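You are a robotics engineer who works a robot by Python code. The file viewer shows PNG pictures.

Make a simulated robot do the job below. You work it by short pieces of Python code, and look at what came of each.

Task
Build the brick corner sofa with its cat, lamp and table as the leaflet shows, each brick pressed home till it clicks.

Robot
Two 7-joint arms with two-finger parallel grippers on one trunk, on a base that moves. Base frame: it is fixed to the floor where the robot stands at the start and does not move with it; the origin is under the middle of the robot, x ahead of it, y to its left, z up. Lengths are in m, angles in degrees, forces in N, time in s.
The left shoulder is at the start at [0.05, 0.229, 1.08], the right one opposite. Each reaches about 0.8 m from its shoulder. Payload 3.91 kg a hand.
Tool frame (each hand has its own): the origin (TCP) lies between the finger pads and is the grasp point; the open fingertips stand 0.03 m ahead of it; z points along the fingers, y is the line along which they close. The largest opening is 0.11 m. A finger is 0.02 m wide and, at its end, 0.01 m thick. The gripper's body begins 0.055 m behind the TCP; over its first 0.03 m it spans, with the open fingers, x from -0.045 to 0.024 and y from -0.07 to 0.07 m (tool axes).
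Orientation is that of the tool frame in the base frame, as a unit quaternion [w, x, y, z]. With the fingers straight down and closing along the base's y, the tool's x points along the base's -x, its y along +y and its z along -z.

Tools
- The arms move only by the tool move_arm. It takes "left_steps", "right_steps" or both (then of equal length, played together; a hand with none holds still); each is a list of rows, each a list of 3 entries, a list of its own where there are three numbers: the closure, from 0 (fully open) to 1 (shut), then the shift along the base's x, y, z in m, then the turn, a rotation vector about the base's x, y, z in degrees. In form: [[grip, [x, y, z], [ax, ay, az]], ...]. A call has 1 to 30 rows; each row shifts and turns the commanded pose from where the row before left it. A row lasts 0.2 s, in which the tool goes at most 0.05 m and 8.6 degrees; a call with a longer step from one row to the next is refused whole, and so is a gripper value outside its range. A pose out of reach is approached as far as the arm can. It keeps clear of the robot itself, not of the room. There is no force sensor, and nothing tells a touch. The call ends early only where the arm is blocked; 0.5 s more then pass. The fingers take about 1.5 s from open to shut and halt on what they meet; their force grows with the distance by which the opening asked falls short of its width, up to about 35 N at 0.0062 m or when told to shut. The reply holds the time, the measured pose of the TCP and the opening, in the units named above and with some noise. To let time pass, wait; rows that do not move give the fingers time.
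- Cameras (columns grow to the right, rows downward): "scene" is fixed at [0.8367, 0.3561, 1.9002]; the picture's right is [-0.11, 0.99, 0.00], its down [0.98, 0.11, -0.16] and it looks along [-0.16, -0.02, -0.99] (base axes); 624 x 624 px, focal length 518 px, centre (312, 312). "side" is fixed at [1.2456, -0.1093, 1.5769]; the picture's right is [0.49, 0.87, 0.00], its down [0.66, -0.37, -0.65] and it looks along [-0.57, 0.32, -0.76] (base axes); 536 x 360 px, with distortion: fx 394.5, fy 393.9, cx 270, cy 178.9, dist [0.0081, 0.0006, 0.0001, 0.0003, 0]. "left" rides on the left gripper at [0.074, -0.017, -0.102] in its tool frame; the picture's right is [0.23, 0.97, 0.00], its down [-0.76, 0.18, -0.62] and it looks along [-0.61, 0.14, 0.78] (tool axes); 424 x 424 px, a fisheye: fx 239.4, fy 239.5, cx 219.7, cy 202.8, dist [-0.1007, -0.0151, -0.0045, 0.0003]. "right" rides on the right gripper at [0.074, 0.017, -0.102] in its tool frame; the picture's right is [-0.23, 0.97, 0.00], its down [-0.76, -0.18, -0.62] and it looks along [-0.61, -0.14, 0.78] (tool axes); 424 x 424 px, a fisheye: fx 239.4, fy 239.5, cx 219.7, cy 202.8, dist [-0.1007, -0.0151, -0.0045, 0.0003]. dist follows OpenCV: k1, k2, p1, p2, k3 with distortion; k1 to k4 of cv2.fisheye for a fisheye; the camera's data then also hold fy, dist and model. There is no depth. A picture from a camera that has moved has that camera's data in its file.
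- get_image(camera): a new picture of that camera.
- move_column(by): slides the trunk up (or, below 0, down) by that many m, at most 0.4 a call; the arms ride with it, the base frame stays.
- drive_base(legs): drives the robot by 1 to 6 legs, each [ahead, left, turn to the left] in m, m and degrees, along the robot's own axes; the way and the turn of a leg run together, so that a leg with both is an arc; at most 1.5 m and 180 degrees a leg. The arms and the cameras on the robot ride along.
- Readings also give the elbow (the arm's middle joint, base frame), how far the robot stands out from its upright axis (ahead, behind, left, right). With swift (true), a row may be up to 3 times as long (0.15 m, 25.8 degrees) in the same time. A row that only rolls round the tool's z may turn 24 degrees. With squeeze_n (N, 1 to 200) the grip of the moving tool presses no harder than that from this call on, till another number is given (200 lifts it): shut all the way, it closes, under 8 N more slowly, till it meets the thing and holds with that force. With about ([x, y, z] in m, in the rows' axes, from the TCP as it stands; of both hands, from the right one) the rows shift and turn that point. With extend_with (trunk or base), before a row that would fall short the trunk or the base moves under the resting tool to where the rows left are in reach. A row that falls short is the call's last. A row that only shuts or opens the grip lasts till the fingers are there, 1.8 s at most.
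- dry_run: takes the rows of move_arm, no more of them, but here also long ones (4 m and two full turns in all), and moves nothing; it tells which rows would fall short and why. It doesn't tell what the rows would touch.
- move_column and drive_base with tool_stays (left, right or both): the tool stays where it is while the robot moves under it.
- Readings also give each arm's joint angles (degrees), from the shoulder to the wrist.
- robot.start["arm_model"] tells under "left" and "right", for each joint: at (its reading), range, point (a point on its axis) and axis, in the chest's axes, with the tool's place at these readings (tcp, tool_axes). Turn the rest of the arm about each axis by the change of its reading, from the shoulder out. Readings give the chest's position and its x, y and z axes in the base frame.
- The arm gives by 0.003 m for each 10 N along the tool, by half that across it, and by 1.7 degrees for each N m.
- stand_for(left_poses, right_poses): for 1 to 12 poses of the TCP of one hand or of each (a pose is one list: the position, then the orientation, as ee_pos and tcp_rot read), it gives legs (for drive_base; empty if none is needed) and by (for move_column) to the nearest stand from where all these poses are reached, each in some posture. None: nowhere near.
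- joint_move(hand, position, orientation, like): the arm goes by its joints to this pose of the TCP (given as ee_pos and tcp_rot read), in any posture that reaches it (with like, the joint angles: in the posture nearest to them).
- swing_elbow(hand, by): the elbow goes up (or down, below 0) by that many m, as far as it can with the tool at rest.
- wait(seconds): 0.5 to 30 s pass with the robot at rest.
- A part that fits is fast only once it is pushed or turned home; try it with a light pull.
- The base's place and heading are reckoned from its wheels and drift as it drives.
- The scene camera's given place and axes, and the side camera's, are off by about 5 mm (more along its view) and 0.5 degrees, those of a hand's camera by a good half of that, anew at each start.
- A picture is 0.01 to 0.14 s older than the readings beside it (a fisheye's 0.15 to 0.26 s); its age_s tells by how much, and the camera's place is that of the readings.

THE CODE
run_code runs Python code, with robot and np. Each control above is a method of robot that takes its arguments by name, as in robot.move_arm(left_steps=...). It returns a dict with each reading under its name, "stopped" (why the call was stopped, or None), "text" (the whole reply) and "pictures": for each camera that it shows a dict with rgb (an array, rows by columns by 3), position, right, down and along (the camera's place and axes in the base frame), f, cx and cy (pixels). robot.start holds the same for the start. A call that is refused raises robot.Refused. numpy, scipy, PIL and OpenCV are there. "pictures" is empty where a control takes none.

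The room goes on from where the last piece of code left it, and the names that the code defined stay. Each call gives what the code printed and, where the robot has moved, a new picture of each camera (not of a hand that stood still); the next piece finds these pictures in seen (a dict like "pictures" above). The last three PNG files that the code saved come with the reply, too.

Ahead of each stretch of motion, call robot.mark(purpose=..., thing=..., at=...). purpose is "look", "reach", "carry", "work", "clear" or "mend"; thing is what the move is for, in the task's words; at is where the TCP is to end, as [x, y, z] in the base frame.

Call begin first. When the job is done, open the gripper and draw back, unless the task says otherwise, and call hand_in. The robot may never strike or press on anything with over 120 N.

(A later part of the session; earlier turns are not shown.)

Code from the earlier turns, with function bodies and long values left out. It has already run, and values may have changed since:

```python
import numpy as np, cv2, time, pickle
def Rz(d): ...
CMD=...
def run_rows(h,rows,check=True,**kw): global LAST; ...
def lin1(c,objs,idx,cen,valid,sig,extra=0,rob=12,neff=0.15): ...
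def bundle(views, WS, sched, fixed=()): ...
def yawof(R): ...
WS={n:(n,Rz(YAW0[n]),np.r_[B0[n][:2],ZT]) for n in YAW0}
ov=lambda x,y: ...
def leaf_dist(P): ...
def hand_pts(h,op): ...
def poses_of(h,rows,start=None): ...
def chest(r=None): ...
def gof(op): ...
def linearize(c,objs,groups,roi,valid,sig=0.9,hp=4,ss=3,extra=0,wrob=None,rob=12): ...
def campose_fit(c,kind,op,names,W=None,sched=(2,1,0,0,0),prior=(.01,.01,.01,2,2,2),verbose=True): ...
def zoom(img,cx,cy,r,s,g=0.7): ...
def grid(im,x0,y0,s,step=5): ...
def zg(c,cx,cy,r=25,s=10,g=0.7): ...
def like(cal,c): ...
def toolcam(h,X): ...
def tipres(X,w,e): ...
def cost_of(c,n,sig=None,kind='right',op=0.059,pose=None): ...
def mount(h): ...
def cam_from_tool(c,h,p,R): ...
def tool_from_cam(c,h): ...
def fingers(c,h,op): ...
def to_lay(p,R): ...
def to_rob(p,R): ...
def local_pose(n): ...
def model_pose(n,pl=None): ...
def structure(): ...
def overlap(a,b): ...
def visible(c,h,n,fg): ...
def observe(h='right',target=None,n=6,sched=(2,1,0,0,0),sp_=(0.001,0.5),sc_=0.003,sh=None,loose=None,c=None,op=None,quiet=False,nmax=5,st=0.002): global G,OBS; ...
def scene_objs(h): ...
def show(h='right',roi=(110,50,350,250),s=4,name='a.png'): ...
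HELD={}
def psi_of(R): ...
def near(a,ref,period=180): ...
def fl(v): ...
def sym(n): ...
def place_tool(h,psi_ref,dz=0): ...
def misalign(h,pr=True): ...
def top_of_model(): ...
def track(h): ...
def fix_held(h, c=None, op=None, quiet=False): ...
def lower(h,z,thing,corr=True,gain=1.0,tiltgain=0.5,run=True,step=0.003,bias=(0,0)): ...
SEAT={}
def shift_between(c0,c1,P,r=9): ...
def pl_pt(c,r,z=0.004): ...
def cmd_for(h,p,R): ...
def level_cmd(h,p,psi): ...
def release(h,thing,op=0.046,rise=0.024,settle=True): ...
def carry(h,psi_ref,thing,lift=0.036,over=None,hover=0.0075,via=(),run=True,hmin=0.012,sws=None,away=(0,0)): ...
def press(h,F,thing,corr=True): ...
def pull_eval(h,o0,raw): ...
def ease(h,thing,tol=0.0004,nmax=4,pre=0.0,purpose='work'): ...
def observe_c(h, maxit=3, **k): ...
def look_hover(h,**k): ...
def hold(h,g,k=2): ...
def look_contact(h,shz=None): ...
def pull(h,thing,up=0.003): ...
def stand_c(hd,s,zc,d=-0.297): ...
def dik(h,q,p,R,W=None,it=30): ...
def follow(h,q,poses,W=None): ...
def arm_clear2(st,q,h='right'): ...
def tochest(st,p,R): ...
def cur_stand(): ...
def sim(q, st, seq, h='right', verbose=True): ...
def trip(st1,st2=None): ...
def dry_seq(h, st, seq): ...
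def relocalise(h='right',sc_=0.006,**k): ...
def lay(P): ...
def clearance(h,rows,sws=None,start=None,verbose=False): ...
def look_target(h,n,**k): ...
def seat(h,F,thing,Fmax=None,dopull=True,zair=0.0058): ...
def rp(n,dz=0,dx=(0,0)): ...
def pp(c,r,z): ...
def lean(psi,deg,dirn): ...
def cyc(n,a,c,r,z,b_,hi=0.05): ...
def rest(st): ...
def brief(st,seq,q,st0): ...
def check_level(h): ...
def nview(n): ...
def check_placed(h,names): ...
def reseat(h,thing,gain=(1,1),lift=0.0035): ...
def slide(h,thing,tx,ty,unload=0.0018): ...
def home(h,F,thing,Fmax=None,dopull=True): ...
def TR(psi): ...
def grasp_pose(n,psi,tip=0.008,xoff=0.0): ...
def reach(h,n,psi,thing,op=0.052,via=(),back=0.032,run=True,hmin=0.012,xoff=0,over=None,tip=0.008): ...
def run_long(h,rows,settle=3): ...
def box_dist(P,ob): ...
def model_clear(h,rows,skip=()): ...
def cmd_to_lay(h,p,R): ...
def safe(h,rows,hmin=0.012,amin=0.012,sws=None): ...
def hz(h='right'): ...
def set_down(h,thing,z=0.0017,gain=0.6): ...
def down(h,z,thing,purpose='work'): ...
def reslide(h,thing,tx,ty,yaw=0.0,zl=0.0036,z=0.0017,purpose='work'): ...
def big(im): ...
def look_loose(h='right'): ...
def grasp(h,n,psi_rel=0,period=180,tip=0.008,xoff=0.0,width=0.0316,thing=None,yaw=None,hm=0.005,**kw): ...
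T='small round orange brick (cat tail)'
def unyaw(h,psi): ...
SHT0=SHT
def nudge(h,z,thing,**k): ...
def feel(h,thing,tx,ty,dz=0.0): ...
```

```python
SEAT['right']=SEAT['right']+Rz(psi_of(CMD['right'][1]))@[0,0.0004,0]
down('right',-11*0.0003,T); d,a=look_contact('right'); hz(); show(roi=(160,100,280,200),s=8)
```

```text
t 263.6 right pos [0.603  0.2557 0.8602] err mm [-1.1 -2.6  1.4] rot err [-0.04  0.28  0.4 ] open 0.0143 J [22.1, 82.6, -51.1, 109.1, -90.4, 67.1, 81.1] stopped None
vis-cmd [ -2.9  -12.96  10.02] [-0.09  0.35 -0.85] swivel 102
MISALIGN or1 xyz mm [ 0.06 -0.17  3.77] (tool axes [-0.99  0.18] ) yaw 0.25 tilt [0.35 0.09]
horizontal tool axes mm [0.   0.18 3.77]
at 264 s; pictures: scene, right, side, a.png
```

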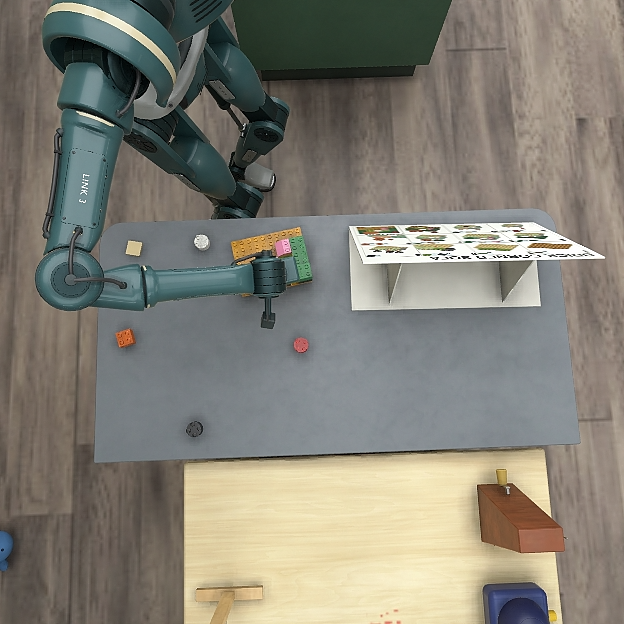

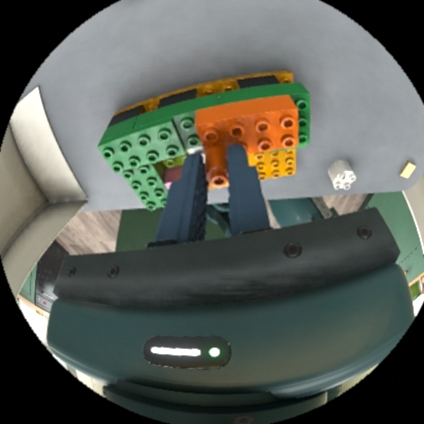

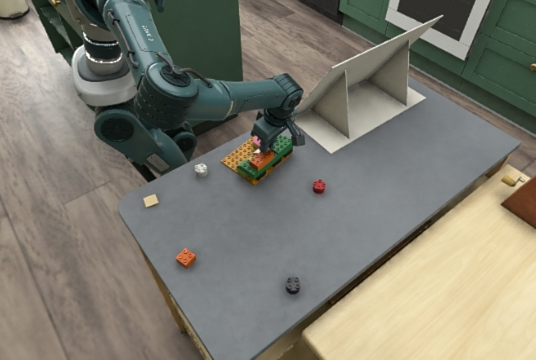

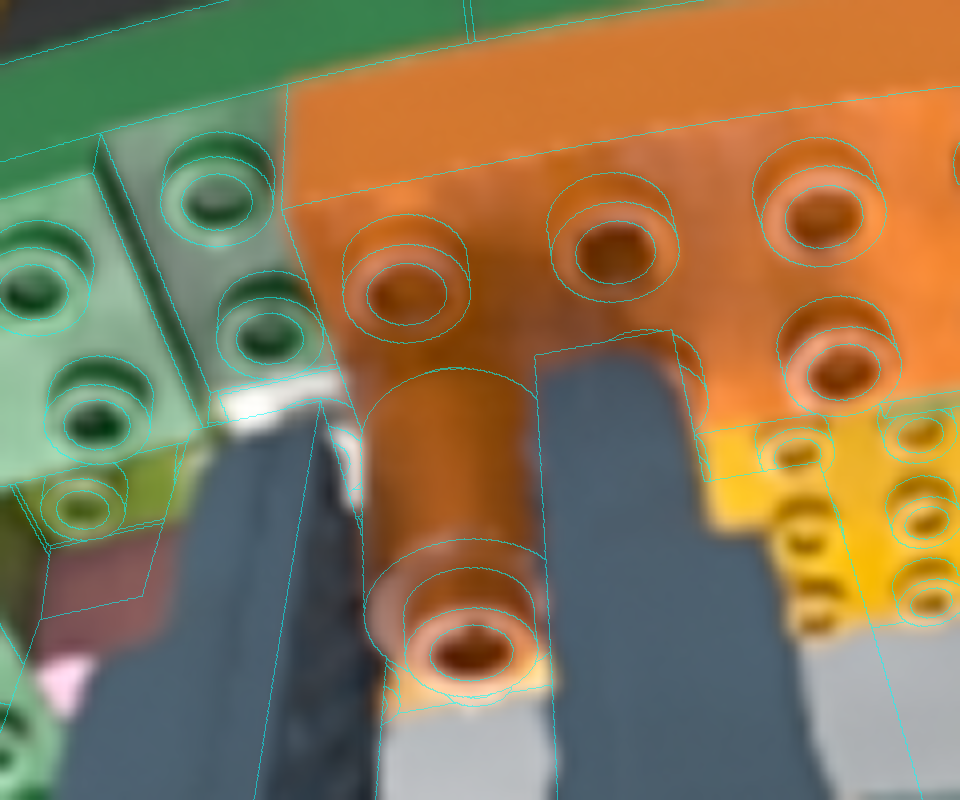

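```python
r=robot.wait(seconds=0.5); LAST=r; print(r['right_ee_pos'],r['right_joint angles'],CMD['right'][0])
d,a=look_contact('right'); hz(); show(roi=(160,100,280,200),s=8)
```

```text
[0.6029, 0.2556, 0.8602] [22.1, 82.6, -51.1, 109.1, -90.4, 67.0, 81.2] [0.60412227 0.25826162 0.85881304]
vis-cmd [ -3.08 -13.01   5.85] [-0.09  0.19 -0.96] swivel 102
MISALIGN or1 xyz mm [-0.58 -0.05 -0.42] (tool axes [-0.44 -0.14] ) yaw 0.17 tilt [0.19 0.09]
horizontal tool axes mm [-0.57 -0.14 -0.42]
at 264 s; pictures: scene, side, a.png
```

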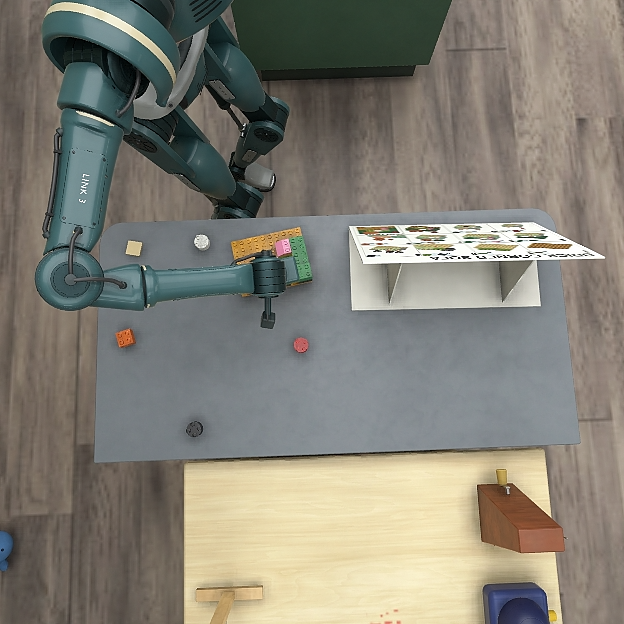

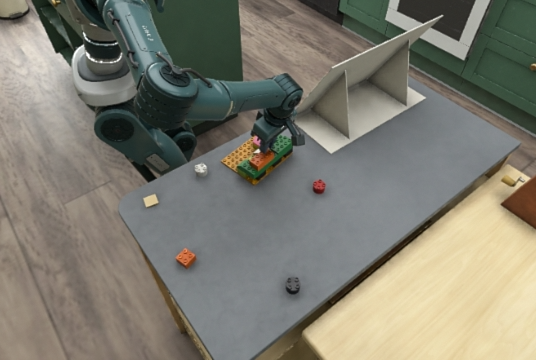

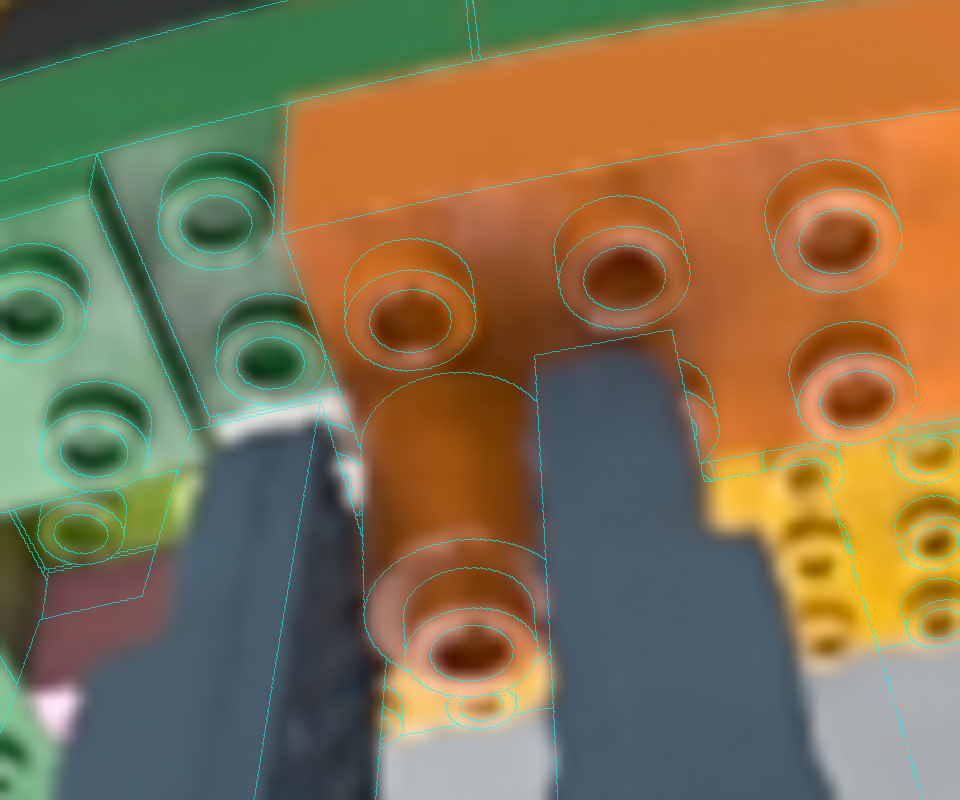

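```python
gap=pull('right',T,0.0025)
assert gap<0.0007
r=release('right',T,op=0.03,rise=0.027); SHT=SHT0; LEAN=0
check_placed('right',['or1','or4'])
T='orange 2x2 brick (cat head)'
for psi in (-155,-65):
    rows=reach('right','or2',psi,T,run=False,over=0.098)
    model_clear('right',rows); clearance('right',rows,verbose=True); print(robot.dry_run(right_steps=rows[:30])['text'])
```

```text
t 265.0 right pos [0.6043 0.2562 0.863 ] err mm [ 0.2 -2.1 -1.6] rot err [-0.04  0.17  0.29] open 0.0143 J [22.2, 83.0, -50.9, 109.6, -90.4, 67.2, 81.5] stopped None
PULL: gap opened 0.1 mm; err [3.12 3.28 8.33] camera moved against loose bricks [0.5 0.2 2.8]
t 266.5 right pos [0.6019 0.2561 0.8881] err mm [-2.2 -2.2 -0.3] rot err [-0.04  0.17  0.29] open 0.0304 J [23.5, 85.5, -49.4, 112.2, -88.1, 69.2, 82.3] stopped None
or1 height error mm [0.01 0.01 0.11] sd 0.07
or4 height error mm [-0.06 -0.19  0.12] sd 0.04
clear hand 126 arm 156 rows 13
psi -160 -> -155
fingers to bricks [10, 10, 27, 35, 63, 91, 91, 74, 73, 57, 40, 27, 22]
hand [126 155 193 230 267 304 342 379 417 429 437 443 446] arm [156 185 222 260 297 335 372 410 434 434 434 434 434] margin 23 q end [  36  115 -113  102  -61   17   15] sw 163
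every row is in reach
clear hand 119 arm 149 rows 17
psi -160 -> -65
fingers to bricks [9, 9, 15, 27, 32, 50, 71, 92, 113, 96, 84, 76, 74, 58, 41, 28, 22]
hand [119 137 161 186 212 236 253 268 284 303 323 346 370 380 389 396 400] arm [149 167 189 213 237 261 286 312 339 366 393 421 434 434 434 434 434] margin 23 q end [  41  116 -115  102  -65   19  -72] sw 160
every row is in reach
at 266 s; pictures: scene, right, side
```

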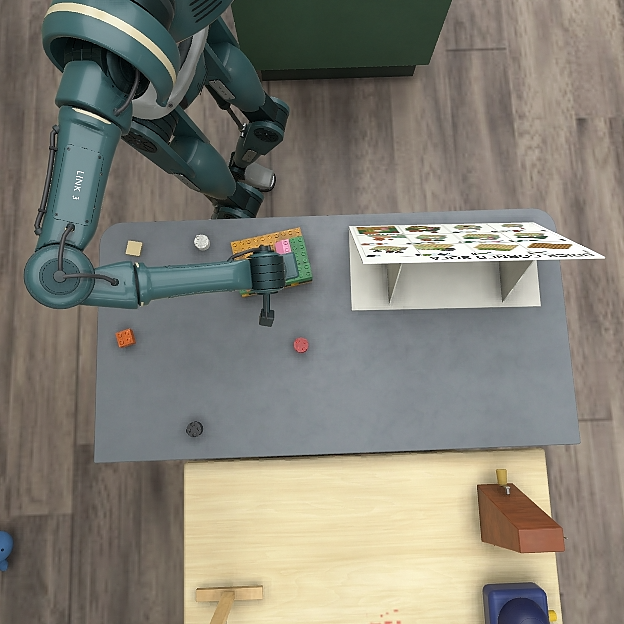

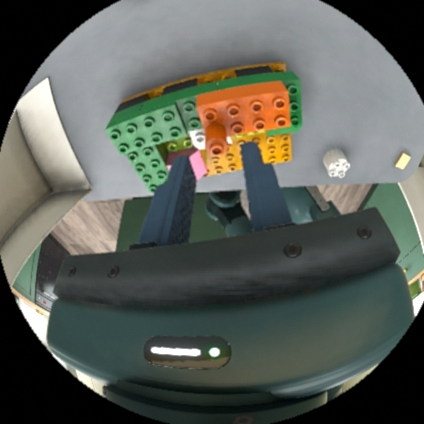

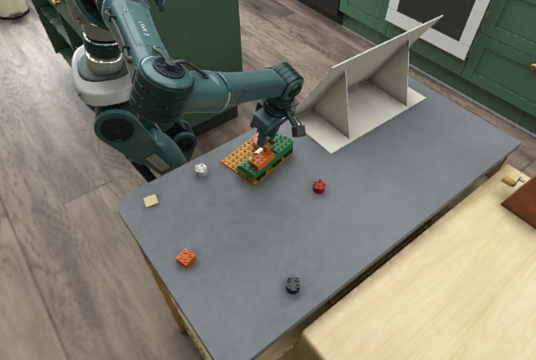

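```python
r=reach('right','or2',-65,T,over=0.103); look_target('right','or2'); show()
```

```text
clear hand 113 arm 145 rows 17
psi -160 -> -65
t 270.5 right pos [ 0.7696 -0.039   0.8318] err mm [-0.8 -0.1 -0.6] rot err [-0.16 -0.04  0.16] open 0.0518 J [39.6, 115.3, -114.6, 101.9, -65.1, 18.7, -72.2] stopped None
vis-cmd [ -9.03 -14.5    2.72] [ 0.34 -0.16 -1.01] swivel 161
target in tool [-1.2 -4.4 70.1] yaw 24.8 psi -64.9
at 271 s; pictures: scene, right, side, a.png
```

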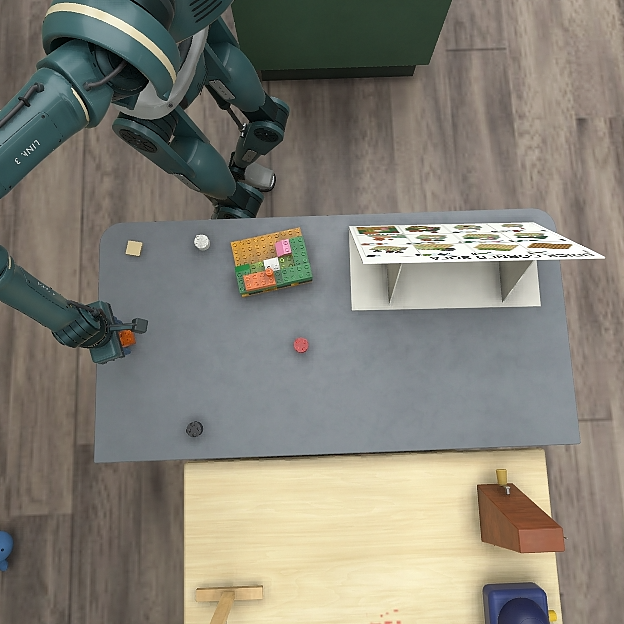

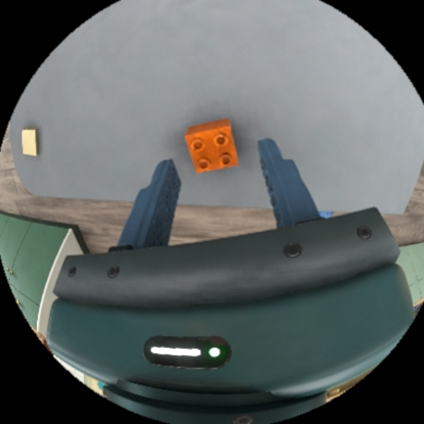

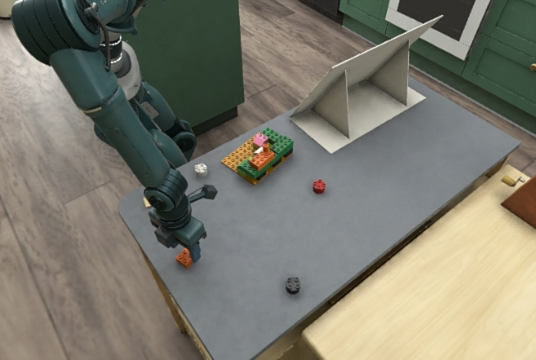

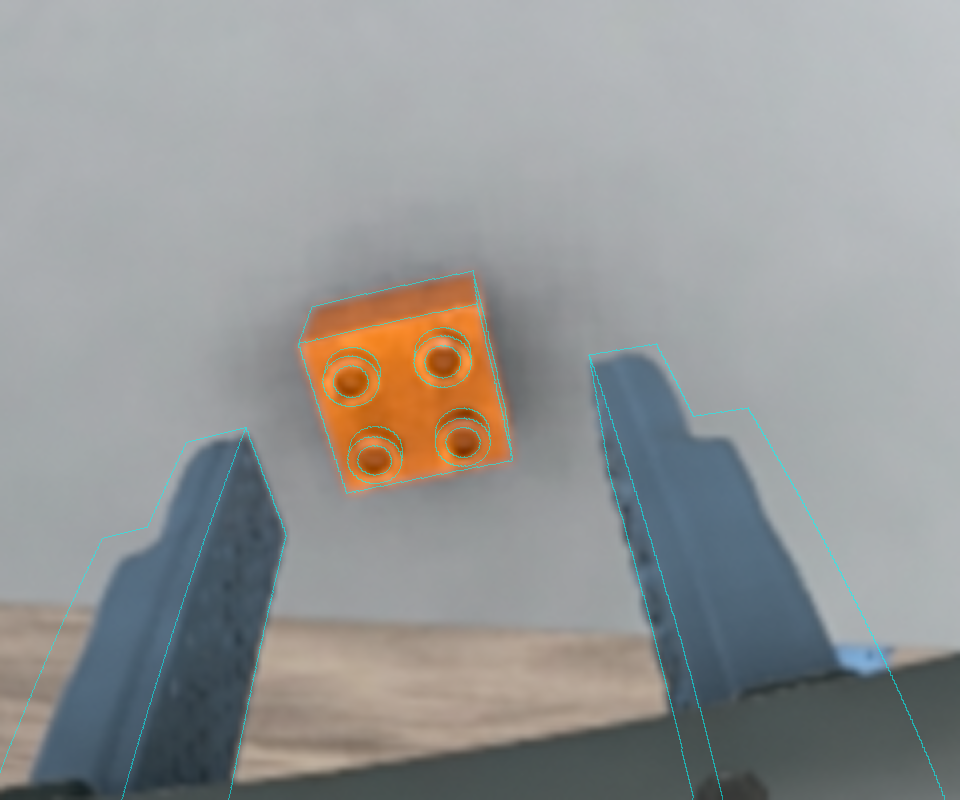

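```python
r=grasp('right','or2',period=90,thing=T); fix_held('right',quiet=True); track('right')
assert 0.029<LAST['right_opening']<0.0315
rows=carry('right',-73,T,lift=0.035,hover=0.0075,over=0.088,run=False)
mf,mb=model_clear('right',rows); clearance('right',rows,verbose=True); tx=robot.dry_run(right_steps=rows[:30])['text']; print(tx)
assert 'every' in tx and mf>0.005 and mb>0.002
r=carry('right',-73,T,lift=0.035,hover=0.0075,over=0.088)
d,a=look_hover('right'); hz(); print(np.round(HELD['right'][2]*1e3,2)); show()
```

```text
clear hand 402 arm 435 rows 6
t 272.6 right pos [ 0.7657 -0.0426  0.7995] err mm [-1.5 -1.1 -0.8] rot err [-0.16 -0.04  0.41] open 0.03 J [41.5, 109.4, -120.5, 98.3, -62.9, 13.9, -73.1] stopped None
HELD or2 [-0.32  0.29 37.36] [-90.39  -0.22   0.35] brick moved [-0.2  -0.91]
vis-cmd [ -9.83 -15.4    2.27] [ 0.35 -0.22 -0.9 ] swivel 165
clear hand 101 arm 183 rows 13
psi -64 -> -72
fingers to bricks [152, 156, 150, 146, 147, 128, 100, 70, 42, 29, 25, 17, 11]
held to bricks [161, 161, 155, 153, 153, 120, 91, 61, 32, 22, 17, 9, 3]
hand [403 400 371 334 298 262 226 189 153 117 104 101 102] arm [434 434 434 409 374 339 306 270 235 201 188 184 183] margin 17 q end [  24   93  -60  123 -109   59    8] sw 113
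every row is in reach
clear hand 101 arm 183 rows 13
psi -64 -> -72
t 275.9 right pos [0.6177 0.2197 0.8703] err mm [-0.4 -1.  -1. ] rot err [-0.07 -0.09  0.26] open 0.03 J [27.3, 92.5, -63.7, 123.2, -110.1, 59.0, 8.1] stopped None
vis-cmd [ -2.37 -11.89   3.49] [ 0.34 -0.16 -1.01] swivel 112
MISALIGN or2 xyz mm [0.8  1.37 8.4 ] (tool axes [1.09 1.23] ) yaw -0.51 tilt [ 0.09 -0.03]
horizontal tool axes mm [1.05 1.19 8.4 ]
[-0.12 -0.04 37.37]
at 276 s; pictures: scene, right, side, a.png
```

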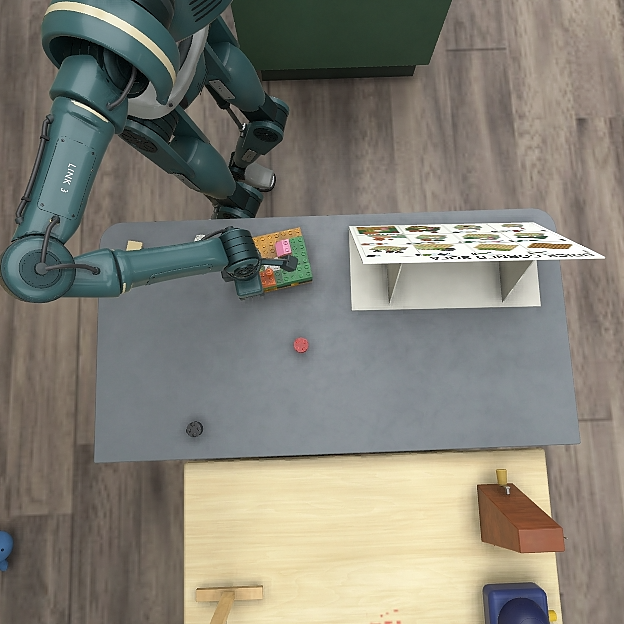

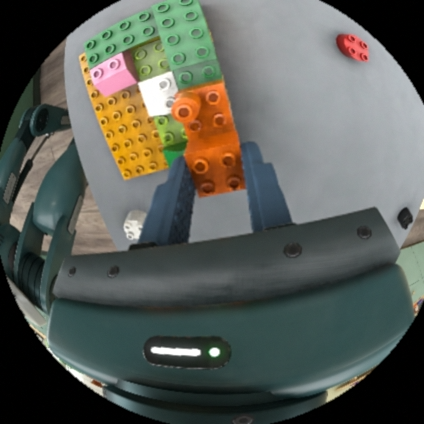

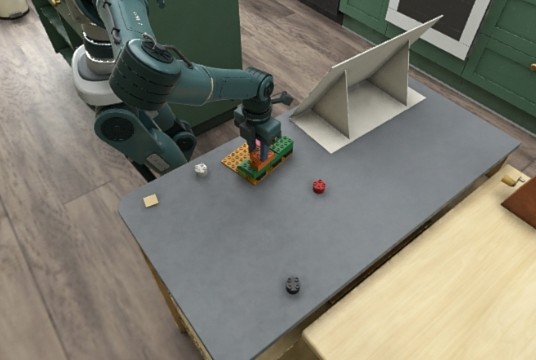

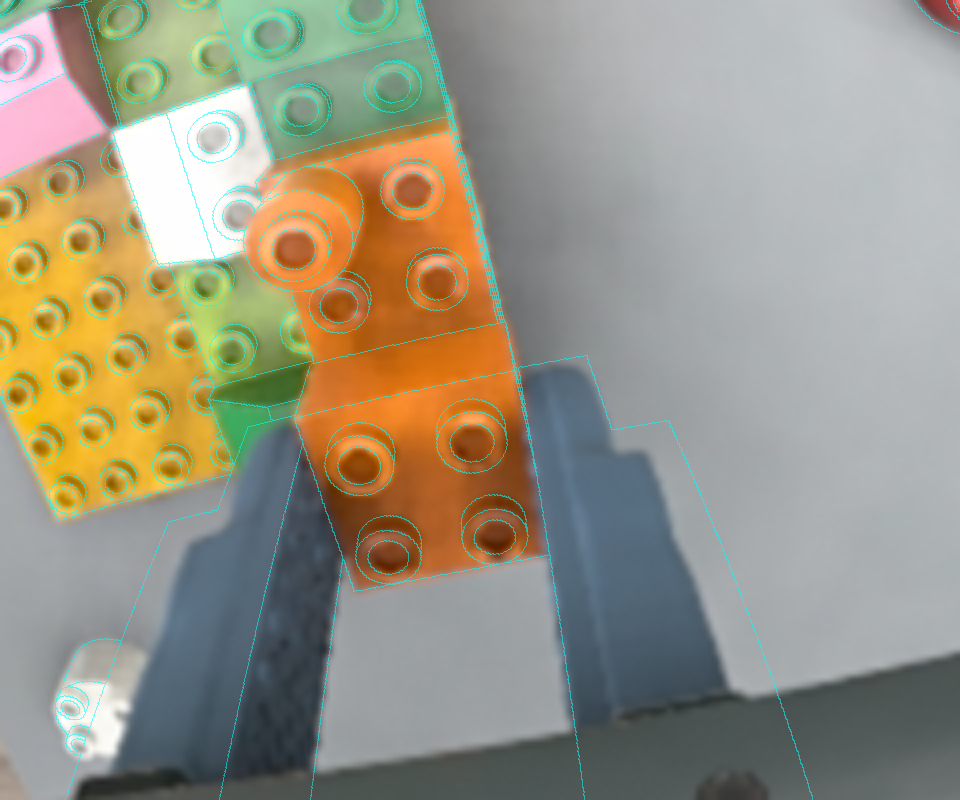

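```python
d,a=nudge('right',0.0062,T,gain=0.6,tiltgain=0); hz()
if np.linalg.norm(d[:2])<0.0012 and abs(a)<1:
    d,a=set_down('right',T,gain=0.65,z=0.002); hz()
```

```text
t 276.6 right pos [0.6166 0.2193 0.8689] err mm [-1.  -0.6 -0.2] rot err [ 0.03 -0.16  0.17] open 0.03 J [27.0, 92.4, -63.9, 123.2, -110.5, 58.7, 7.9] stopped None
vis-cmd [ -2.84 -12.54   3.74] [ 0.32 -0.17 -1.03] swivel 113
MISALIGN or2 xyz mm [-0.03 -0.13  6.43] (tool axes [-0.08 -0.04] ) yaw -0.08 tilt [ 0.1 -0. ]
horizontal tool axes mm [-0.11 -0.07  6.43]
t 277.5 right pos [0.6175 0.2189 0.8669] err mm [-0.2 -1.1  2.2] rot err [ 0.09 -0.07  0.17] open 0.03 J [26.9, 92.3, -64.0, 123.0, -110.6, 58.3, 7.8] stopped None
vis-cmd [ -3.09 -13.04   7.05] [ 0.44 -0.15 -1.  ] swivel 113
MISALIGN or2 xyz mm [-0.26 -0.25  5.29] (tool axes [-0.11 -0.3 ] ) yaw 0.13 tilt [ 0.11 -0.12]
horizontal tool axes mm [-0.15 -0.33  5.29]
at 278 s; pictures: scene, right, side
```

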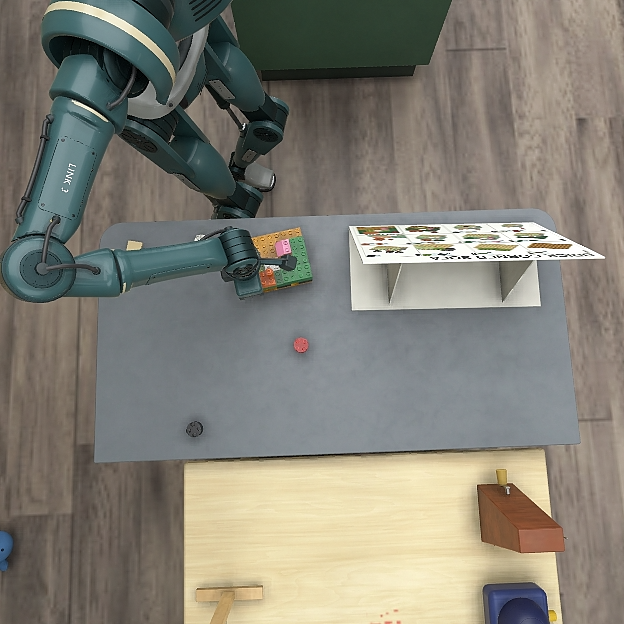

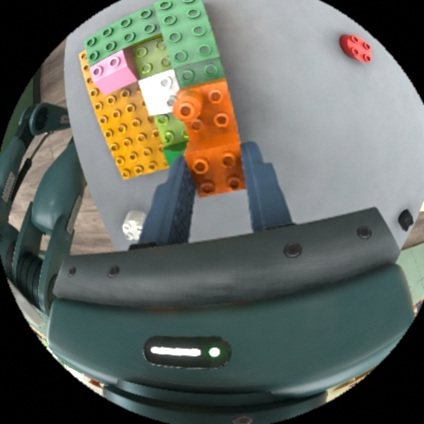

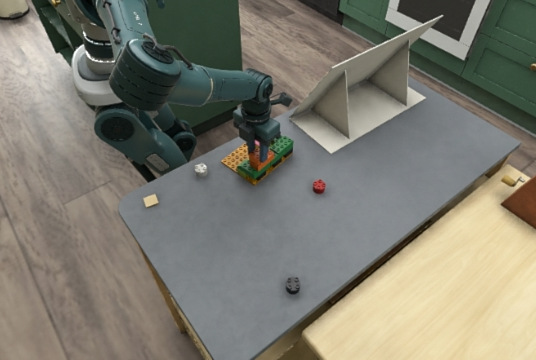

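```python
H0=HELD['right']; print(np.round(H0[2]*1e3,2))
o=observe_c('right',sh=(0.001,0.0001,0.001,0.05,0.3,0.4),sp_=(0.002,1),n=10); misalign('right'); hz(); print(np.round(HELD['right'][2]*1e3,2)); show(roi=(160,90,280,205),s=8)
check_placed('right',['or4','or1','gplate'])
```

```text
[-0.13 -0.08 37.41]
MISALIGN or2 xyz mm [-0.24 -0.49  4.92] (tool axes [-0.35 -0.37] ) yaw 0.19 tilt [ 0.1  -0.08]
horizontal tool axes mm [-0.39 -0.39  4.92]
[-0.37 -0.15 37.8 ]
or4 height error mm [ 0.02 -0.03 -0.29] sd 0.21
or1 height error mm [ 0.    0.03 -0.01] sd 0.15
gplate height error mm [-0.    0.02 -0.38] sd 0.14
at 278 s; pictures: a.png
```

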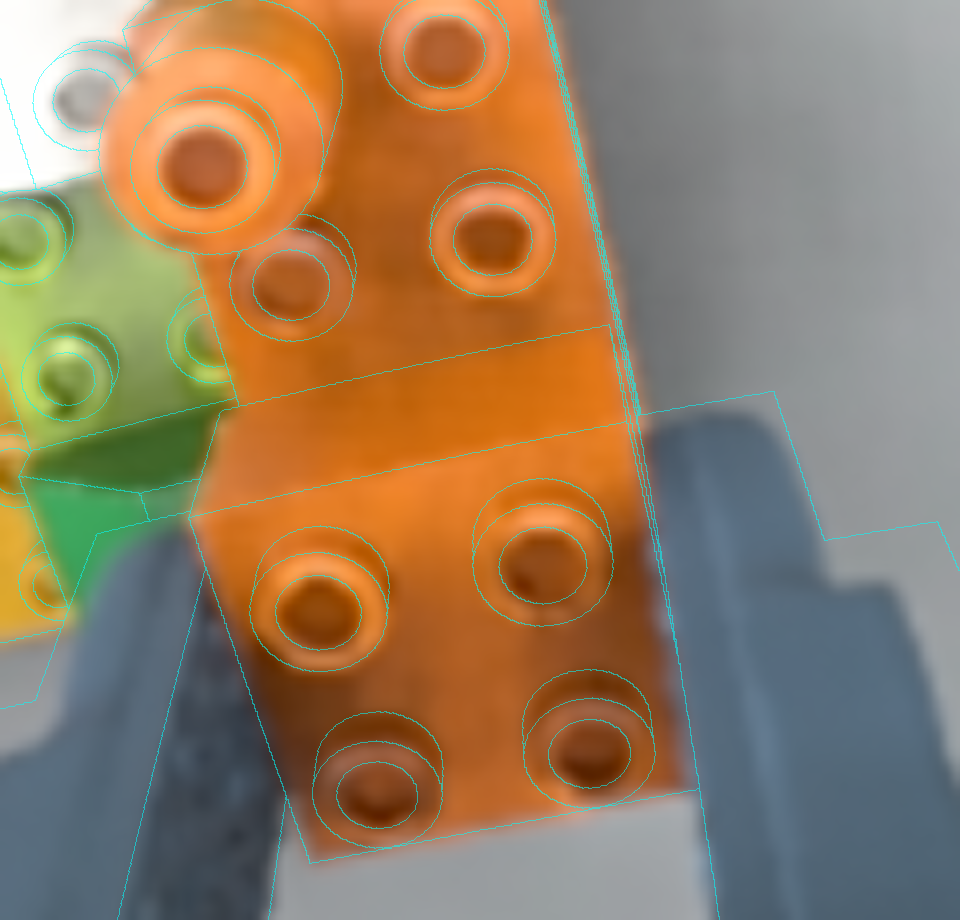

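```python
d,a=reslide('right',T,0.0006,0.00045,zl=0.0047,z=0.0025); hz()
```

```text
t 278.8 right pos [0.6171 0.2195 0.8649] err mm [-0.8 -1.2 -0.3] rot err [-0.13 -0.19  0.17] open 0.03 J [26.8, 92.0, -64.0, 122.9, -110.8, 58.6, 7.9] stopped None
vis-cmd [ -3.2  -12.94   5.53] [ 0.28 -0.16 -1.02] swivel 112
MISALIGN or2 xyz mm [-0.32  0.42  4.29] (tool axes [ 0.52 -0.15] ) yaw -0.3 tilt [0.09 0.05]
horizontal tool axes mm [ 0.5  -0.16  4.29]
at 279 s; pictures: scene, side
```

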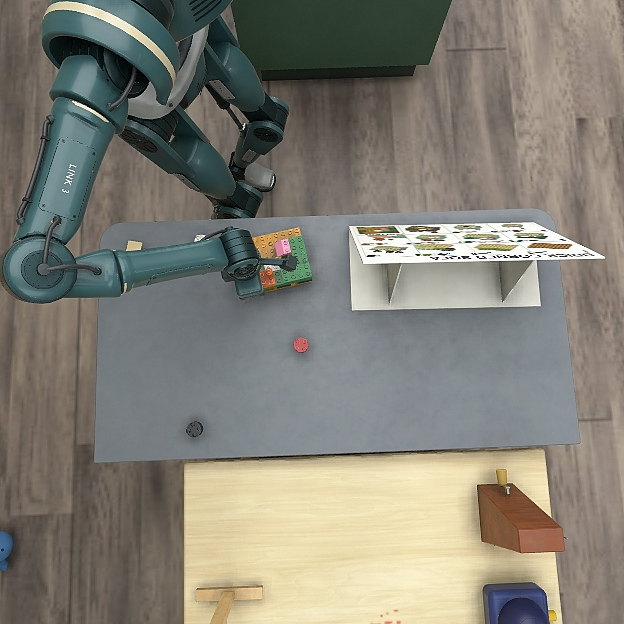

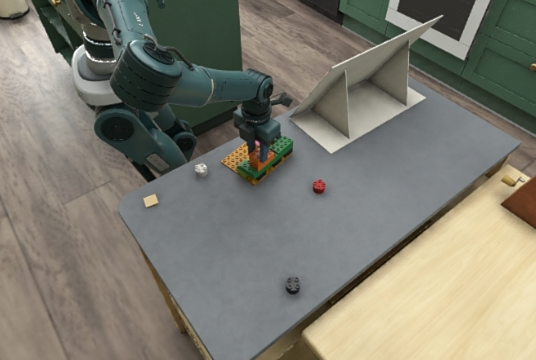

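```python
try:
    home('right',27,T)
except RuntimeError as e: print('ERR',e)
hz(); show()
```

```text
t 280.1 right pos [0.617  0.2191 0.8627] err mm [-0.9 -1.6  8.1] rot err [ 0.03 -0.16  0.17] open 0.03 J [26.5, 91.5, -64.1, 122.2, -111.1, 58.3, 7.8] stopped None
vis-cmd [ -3.05 -12.83  12.91] [ 0.31 -0.21 -1.01] swivel 113
MISALIGN or2 xyz mm [-0.26  0.44  1.06] (tool axes [ 0.5 -0.1] ) yaw -0.5 tilt [0.03 0.02]
held [-0.15 -0.05 37.41]
t 281.0 right pos [0.6176 0.2199 0.8642] err mm [-0.3 -0.8 -2. ] rot err [-0.29 -0.22  0.17] open 0.03 J [26.6, 91.8, -63.9, 122.8, -111.1, 58.8, 8.1] stopped None
PULL: gap opened 0.0 mm; err [2.36 2.36 5.17] camera moved against loose bricks [0.4 0.1 1.2]
horizontal tool axes mm [ 0.5  -0.11  1.06]
at 281 s; pictures: scene, side, a.png
```

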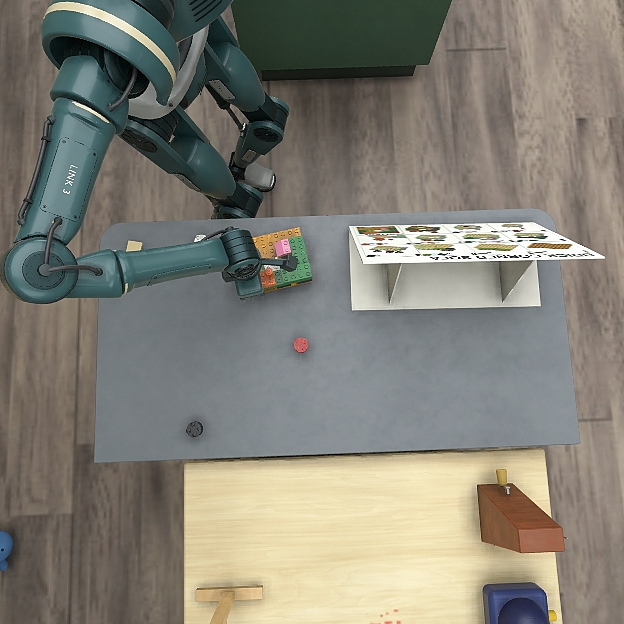

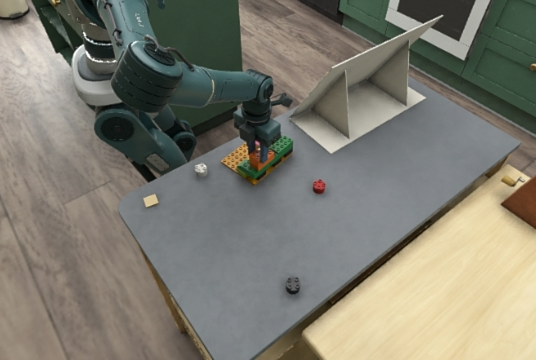

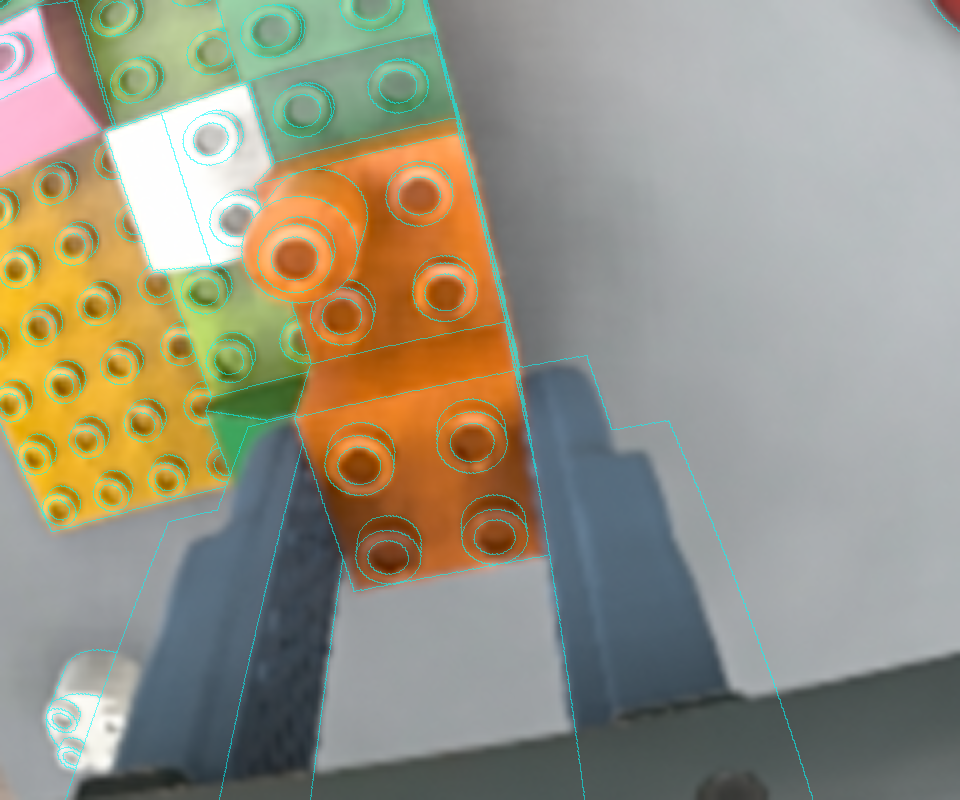

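```python
r=release('right',T,op=0.044,rise=0.028)
check_placed('right',['or2','or1','or4'])
st0=cur_stand(); q0=np.array(LAST['right_joint angles']); print(st0,q0)
def seq910(a=-179,b=-178,c=-116,cp=-73,t=-93,tp=-73):
    return cyc('wround',a,1,1,0.045,-163,0.1)+cyc('rround',b,1,1,0.064,-163,0.11)+cyc('kround',c,7,7,0.0,cp,0.11)+cyc('tile',t,7,7,0.0192-0.006,tp,0.06)
for dz in (0,0.02,0.04,0.055):
    st=(st0[0],st0[1],st0[2],st0[3]+dz); print('dz',dz); brief(st,seq910(),q0,st)
```

```text
t 282.6 right pos [0.6169 0.2176 0.8892] err mm [-1.  -3.1 -0.8] rot err [-0.29 -0.22  0.17] open 0.0444 J [28.0, 94.8, -62.0, 125.4, -107.8, 60.5, 7.2] stopped None
or2 height error mm [0.01 0.   0.33] sd 0.08
or1 height error mm [ 0.01 -0.02 -0.07] sd 0.14
or4 height error mm [ 0.06 -0.04 -0.61] sd 0.19
(np.float64(0.1762), np.float64(0.0134), np.float64(80.85699434812078), np.float64(1.2205)) [  28.    94.8  -62.   125.4 -107.8   60.5    7.2]
dz 0
wround^:m2 e142 j7 149 sw139 c184 | wround:m5 e135 j7 152 sw140 c301 | ^:m2 e142 j7 149 sw139 c306 | >:m3 e115 j7 103 sw91 c91 | P:m31 e110 j7 103 sw93 c76 | rround:m49 e76 j7 85 sw98 c128 | P:m30 e112 j7 103 sw92 c79 | kround:m36 e38 j7 -34 sw130 c367 | >:m1 e143 j7 32 sw102 c211 | P:m4 e128 j7 33 sw104 c196 | ^:m1 e143 j7 32 sw102 c200 | tile^:m0 e136 j7 1 sw141 c227 ERR | tile:m0 e131 j7 -5 sw134 c427 ERR | ^:m0 e136 j7 1 sw141 c427 | >:m0 e137 j7 39 sw113 c208 | P:m1 e130 j7 47 sw123 c198 | ^:m1 e137 j7 39 sw114 c203
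dz 0.02
wround^:m5 e139 j7 151 sw139 c188 | wround:m9 e131 j7 153 sw140 c301 | ^:m5 e139 j7 151 sw139 c306 | >:m6 e114 j7 103 sw91 c91 | P:m33 e108 j7 103 sw93 c76 | rround:m51 e72 j7 84 sw99 c128 | P:m32 e110 j7 103 sw93 c79 | kround:m30 e32 j7 -37 sw129 c359 | >:m3 e141 j7 32 sw102 c211 | P:m6 e125 j7 33 sw104 c196 | ^:m3 e141 j7 32 sw102 c200 | tile^:m0 e134 j7 41 sw168 c235 ERR | tile:m0 e129 j7 46 sw169 c435 ERR | ^:m0 e134 j7 41 sw168 c435 ERR | >:m2 e134 j7 38 sw111 c208 | P:m13 e127 j7 43 sw117 c198 | ^:m10 e134 j7 38 sw112 c203
dz 0.04
wround^:m9 e135 j7 152 sw140 c193 | wround:m7 e128 j7 153 sw141 c301 | ^:m9 e135 j7 152 sw140 c306 | >:m9 e112 j7 103 sw92 c91 | P:m36 e105 j7 102 sw94 c76 | rround:m53 e69 j7 83 sw99 c128 | P:m34 e107 j7 103 sw93 c79 | kround:m20 e22 j7 -42 sw126 c343 | >:m6 e138 j7 33 sw102 c211 | P:m9 e121 j7 33 sw104 c196 | ^:m6 e138 j7 33 sw103 c200 | tile^:m0 e131 j7 46 sw169 c235 ERR | tile:m1 e126 j7 52 sw170 c429 ERR | ^:m1 e131 j7 46 sw169 c442 ERR | >:m2 e131 j7 40 sw113 c208 | P:m16 e124 j7 44 sw118 c198
dz 0.055
wround^:m9 e132 j7 152 sw140 c199 | wround:m7 e125 j7 153 sw141 c301 | ^:m9 e132 j7 152 sw140 c306 | P:m37 e103 j7 102 sw94 c76 | rround:m54 e66 j7 82 sw99 c128 | P:m36 e105 j7 102 sw94 c79 | kround:m8 e10 j7 -47 sw122 c315 ERR | ^:m8 e10 j7 -47 sw120 c320 ERR | >:m8 e10 j7 -53 sw130 c308 ERR | P:m8 e10 j7 -62 sw154 c302 ERR | ^:m8 e10 j7 -68 sw154 c299 ERR | tile^:m8 e10 j7 -69 sw157 c301 ERR | tile:m8 e10 j7 -71 sw161 c305 ERR | ^:m8 e10 j7 -73 sw165 c310 ERR | >:m8 e10 j7 -80 sw166 c308 ERR | P:m8 e10 j7 -85 sw165 c303 ERR | ^:m8 e10 j7 -87 sw164 c298 ERR
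at 283 s; pictures: scene, right, side
```

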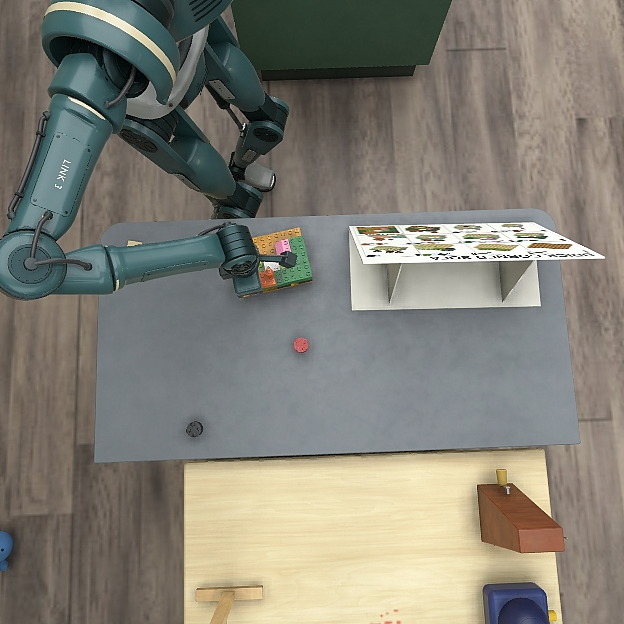

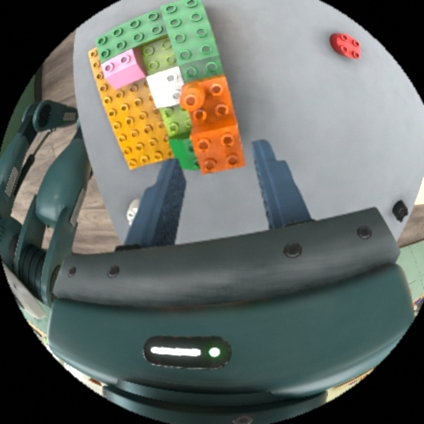

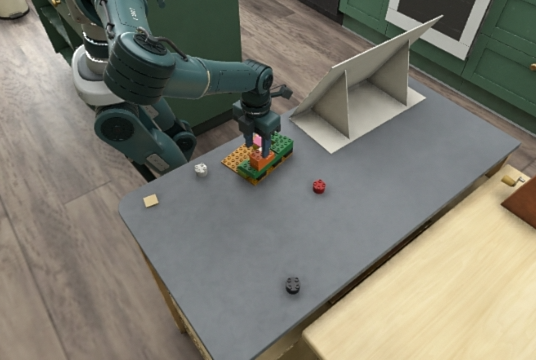

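```python
for hd in (65,55,45,35):
  for dz in (0,0.02):
    st=(st0[0],st0[1],hd,st0[3]+dz); print('hd',hd,'dz',dz); brief(st,seq910(),q0,st)
print({k:v for k,v in LAST.items() if k not in('pictures','text')})
```

```text
hd 65 dz 0
wround^:m8 e136 j7 127 sw101 c303 | wround:m11 e130 j7 127 sw101 c301 | ^:m8 e136 j7 127 sw101 c306 | >:m9 e102 j7 95 sw71 c91 | P:m25 e96 j7 93 sw72 c76 | rround:m36 e59 j7 76 sw73 c128 | P:m23 e98 j7 93 sw72 c79 | kround:m14 e16 j7 -37 sw83 c352 | P:m14 e119 j7 19 sw80 c196 | tile^:m1 e139 j7 48 sw158 c235 | tile:m4 e132 j7 51 sw159 c449 | ^:m5 e139 j7 48 sw158 c452 | >:m3 e127 j7 20 sw79 c208 | P:m20 e121 j7 19 sw80 c198
hd 65 dz 0.02
wround:m14 e127 j7 127 sw101 c301 | P:m27 e94 j7 92 sw72 c76 | rround:m39 e55 j7 75 sw73 c128 | P:m26 e96 j7 93 sw72 c79 | kround:m14 e16 j7 -37 sw101 c353 ERR | P:m16 e116 j7 24 sw91 c196 | tile^:m4 e135 j7 43 sw155 c235 | tile:m4 e129 j7 50 sw158 c449 | ^:m9 e135 j7 43 sw154 c452 | >:m6 e124 j7 25 sw90 c208 | P:m23 e118 j7 25 sw91 c198
hd 55 dz 0
wround:m16 e125 j7 115 sw83 c301 | P:m21 e86 j7 86 sw64 c76 | rround:m35 e41 j7 68 sw64 c128 | P:m19 e88 j7 87 sw63 c79 | kround^:m16 e18 j7 -33 sw99 c100 ERR | kround:m16 e18 j7 -33 sw109 c367 ERR | ^:m16 e18 j7 -33 sw108 c370 ERR | P:m22 e111 j7 25 sw100 c196 | tile^:m5 e137 j7 21 sw125 c235 | tile:m10 e131 j7 29 sw133 c449 | ^:m7 e137 j7 21 sw125 c452 | >:m6 e119 j7 26 sw99 c208 | P:m28 e113 j7 26 sw101 c198
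hd 55 dz 0.02
wround:m19 e121 j7 114 sw82 c301 | P:m23 e84 j7 85 sw64 c76 | rround:m33 e35 j7 65 sw63 c128 | P:m22 e86 j7 85 sw63 c79 | kround^:m9 e11 j7 -37 sw98 c100 ERR | kround:m9 e11 j7 -37 sw103 c357 ERR | ^:m9 e11 j7 -37 sw107 c359 ERR | P:m24 e108 j7 24 sw99 c196 | tile^:m8 e134 j7 26 sw129 c235 | tile:m13 e127 j7 34 sw136 c449 | >:m9 e117 j7 25 sw98 c208 | P:m30 e110 j7 25 sw99 c198
hd 45 dz 0
wround:m23 e118 j7 105 sw69 c301 | P:m20 e74 j7 78 sw58 c76 | rround:m10 e12 j7 56 sw70 c125 ERR | P:m26 e76 j7 84 sw71 c79 | kround^:m9 e11 j7 -31 sw97 c100 ERR | kround:m9 e11 j7 -31 sw108 c343 ERR | ^:m9 e11 j7 -32 sw107 c344 ERR | P:m30 e103 j7 20 sw103 c196 | tile^:m10 e134 j7 19 sw115 c235 | tile:m14 e127 j7 25 sw122 c449 | P:m30 e105 j7 21 sw104 c198
hd 45 dz 0.02
wround:m26 e115 j7 104 sw69 c301 | P:m22 e71 j7 77 sw57 c76 | rround^:m13 e15 j7 57 sw76 c78 ERR | rround:m13 e15 j7 57 sw99 c126 ERR | ^:m13 e15 j7 57 sw103 c124 ERR | P:m34 e74 j7 88 sw106 c79 | kround^:m16 e18 j7 -31 sw108 c100 ERR | kround:m16 e18 j7 -30 sw103 c373 ERR | ^:m16 e18 j7 -31 sw108 c374 ERR | P:m29 e100 j7 20 sw103 c196 | tile:m15 e124 j7 28 sw125 c449 | P:m29 e102 j7 20 sw104 c198
hd 35 dz 0
wround:m22 e111 j7 97 sw59 c301 | P:m22 e60 j7 70 sw54 c76 | rround^:m13 e17 j7 61 sw85 c78 ERR | rround:m13 e17 j7 61 sw84 c99 ERR | ^:m13 e17 j7 61 sw84 c99 ERR | P:m27 e62 j7 79 sw86 c79 | kround^:m8 e10 j7 -17 sw87 c100 ERR | kround:m8 e10 j7 -19 sw92 c289 ERR | ^:m8 e10 j7 -21 sw92 c289 ERR | P:m38 e94 j7 9 sw92 c196 | tile:m19 e122 j7 16 sw109 c449 | P:m41 e96 j7 10 sw91 c198
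hd 35 dz 0.02
wround:m25 e108 j7 95 sw59 c301 | P:m22 e57 j7 69 sw53 c76 | rround^:m12 e19 j7 58 sw131 c78 ERR | rround:m16 e19 j7 60 sw113 c127 ERR | ^:m16 e19 j7 59 sw109 c126 ERR | P:m22 e60 j7 78 sw112 c79 | kround^:m13 e15 j7 -23 sw108 c100 ERR | kround:m1 e15 j7 -31 sw147 c320 ERR | ^:m13 e15 j7 -32 sw133 c361 ERR | >:m3 e104 j7 12 sw139 c217 | P:m1 e91 j7 16 sw139 c196 | ^:m2 e104 j7 13 sw137 c200 | tile^:m1 e125 j7 25 sw124 c235 | tile:m2 e119 j7 29 sw128 c449 | ^:m1 e125 j7 25 sw124 c452 | >:m3 e99 j7 15 sw114 c208 | P:m20 e93 j7 15 sw114 c198
{'stopped': None, 'clock': 282.6, 'left_ee_pos': [-0.2421, 0.4361, 1.0992], 'left_tcp_rot': [-0.241, 0.692, -0.626, -0.266], 'left_opening': 0.1101, 'left_joint angles': [84.7, 115.7, -82.0, 132.8, -111.5, 56.1, -140.2], 'left_elbow': [-0.3447, 0.0326, 1.2332], 'right_ee_pos': [0.6169, 0.2176, 0.8892], 'right_tcp_rot': [0.003, 0.572, 0.82, -0.001], 'right_opening': 0.0444, 'right_joint angles': [28.0, 94.8, -62.0, 125.4, -107.8, 60.5, 7.2], 'right_elbow': [0.7163, -0.0181, 1.2321], "right joints allow a turn about the tool's z of": [160.0, -180.0], 'trunk travel left (down, up)': [-0.44, 0.063], 'robot x, y, heading': [0.1787, 0.0151, 80.8], 'stands out': [0.392, 0.295, 0.574, 0.602], 'chest position': [0.1762, 0.0134, 1.2205], 'chest axes': [[0.1589, 0.9873, -0.0001], [-0.9873, 0.1589, 0.0001], [0.0001, 0.0001, 1.0]]}
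at 283 s; pictures: none, as the robot has not moved
```

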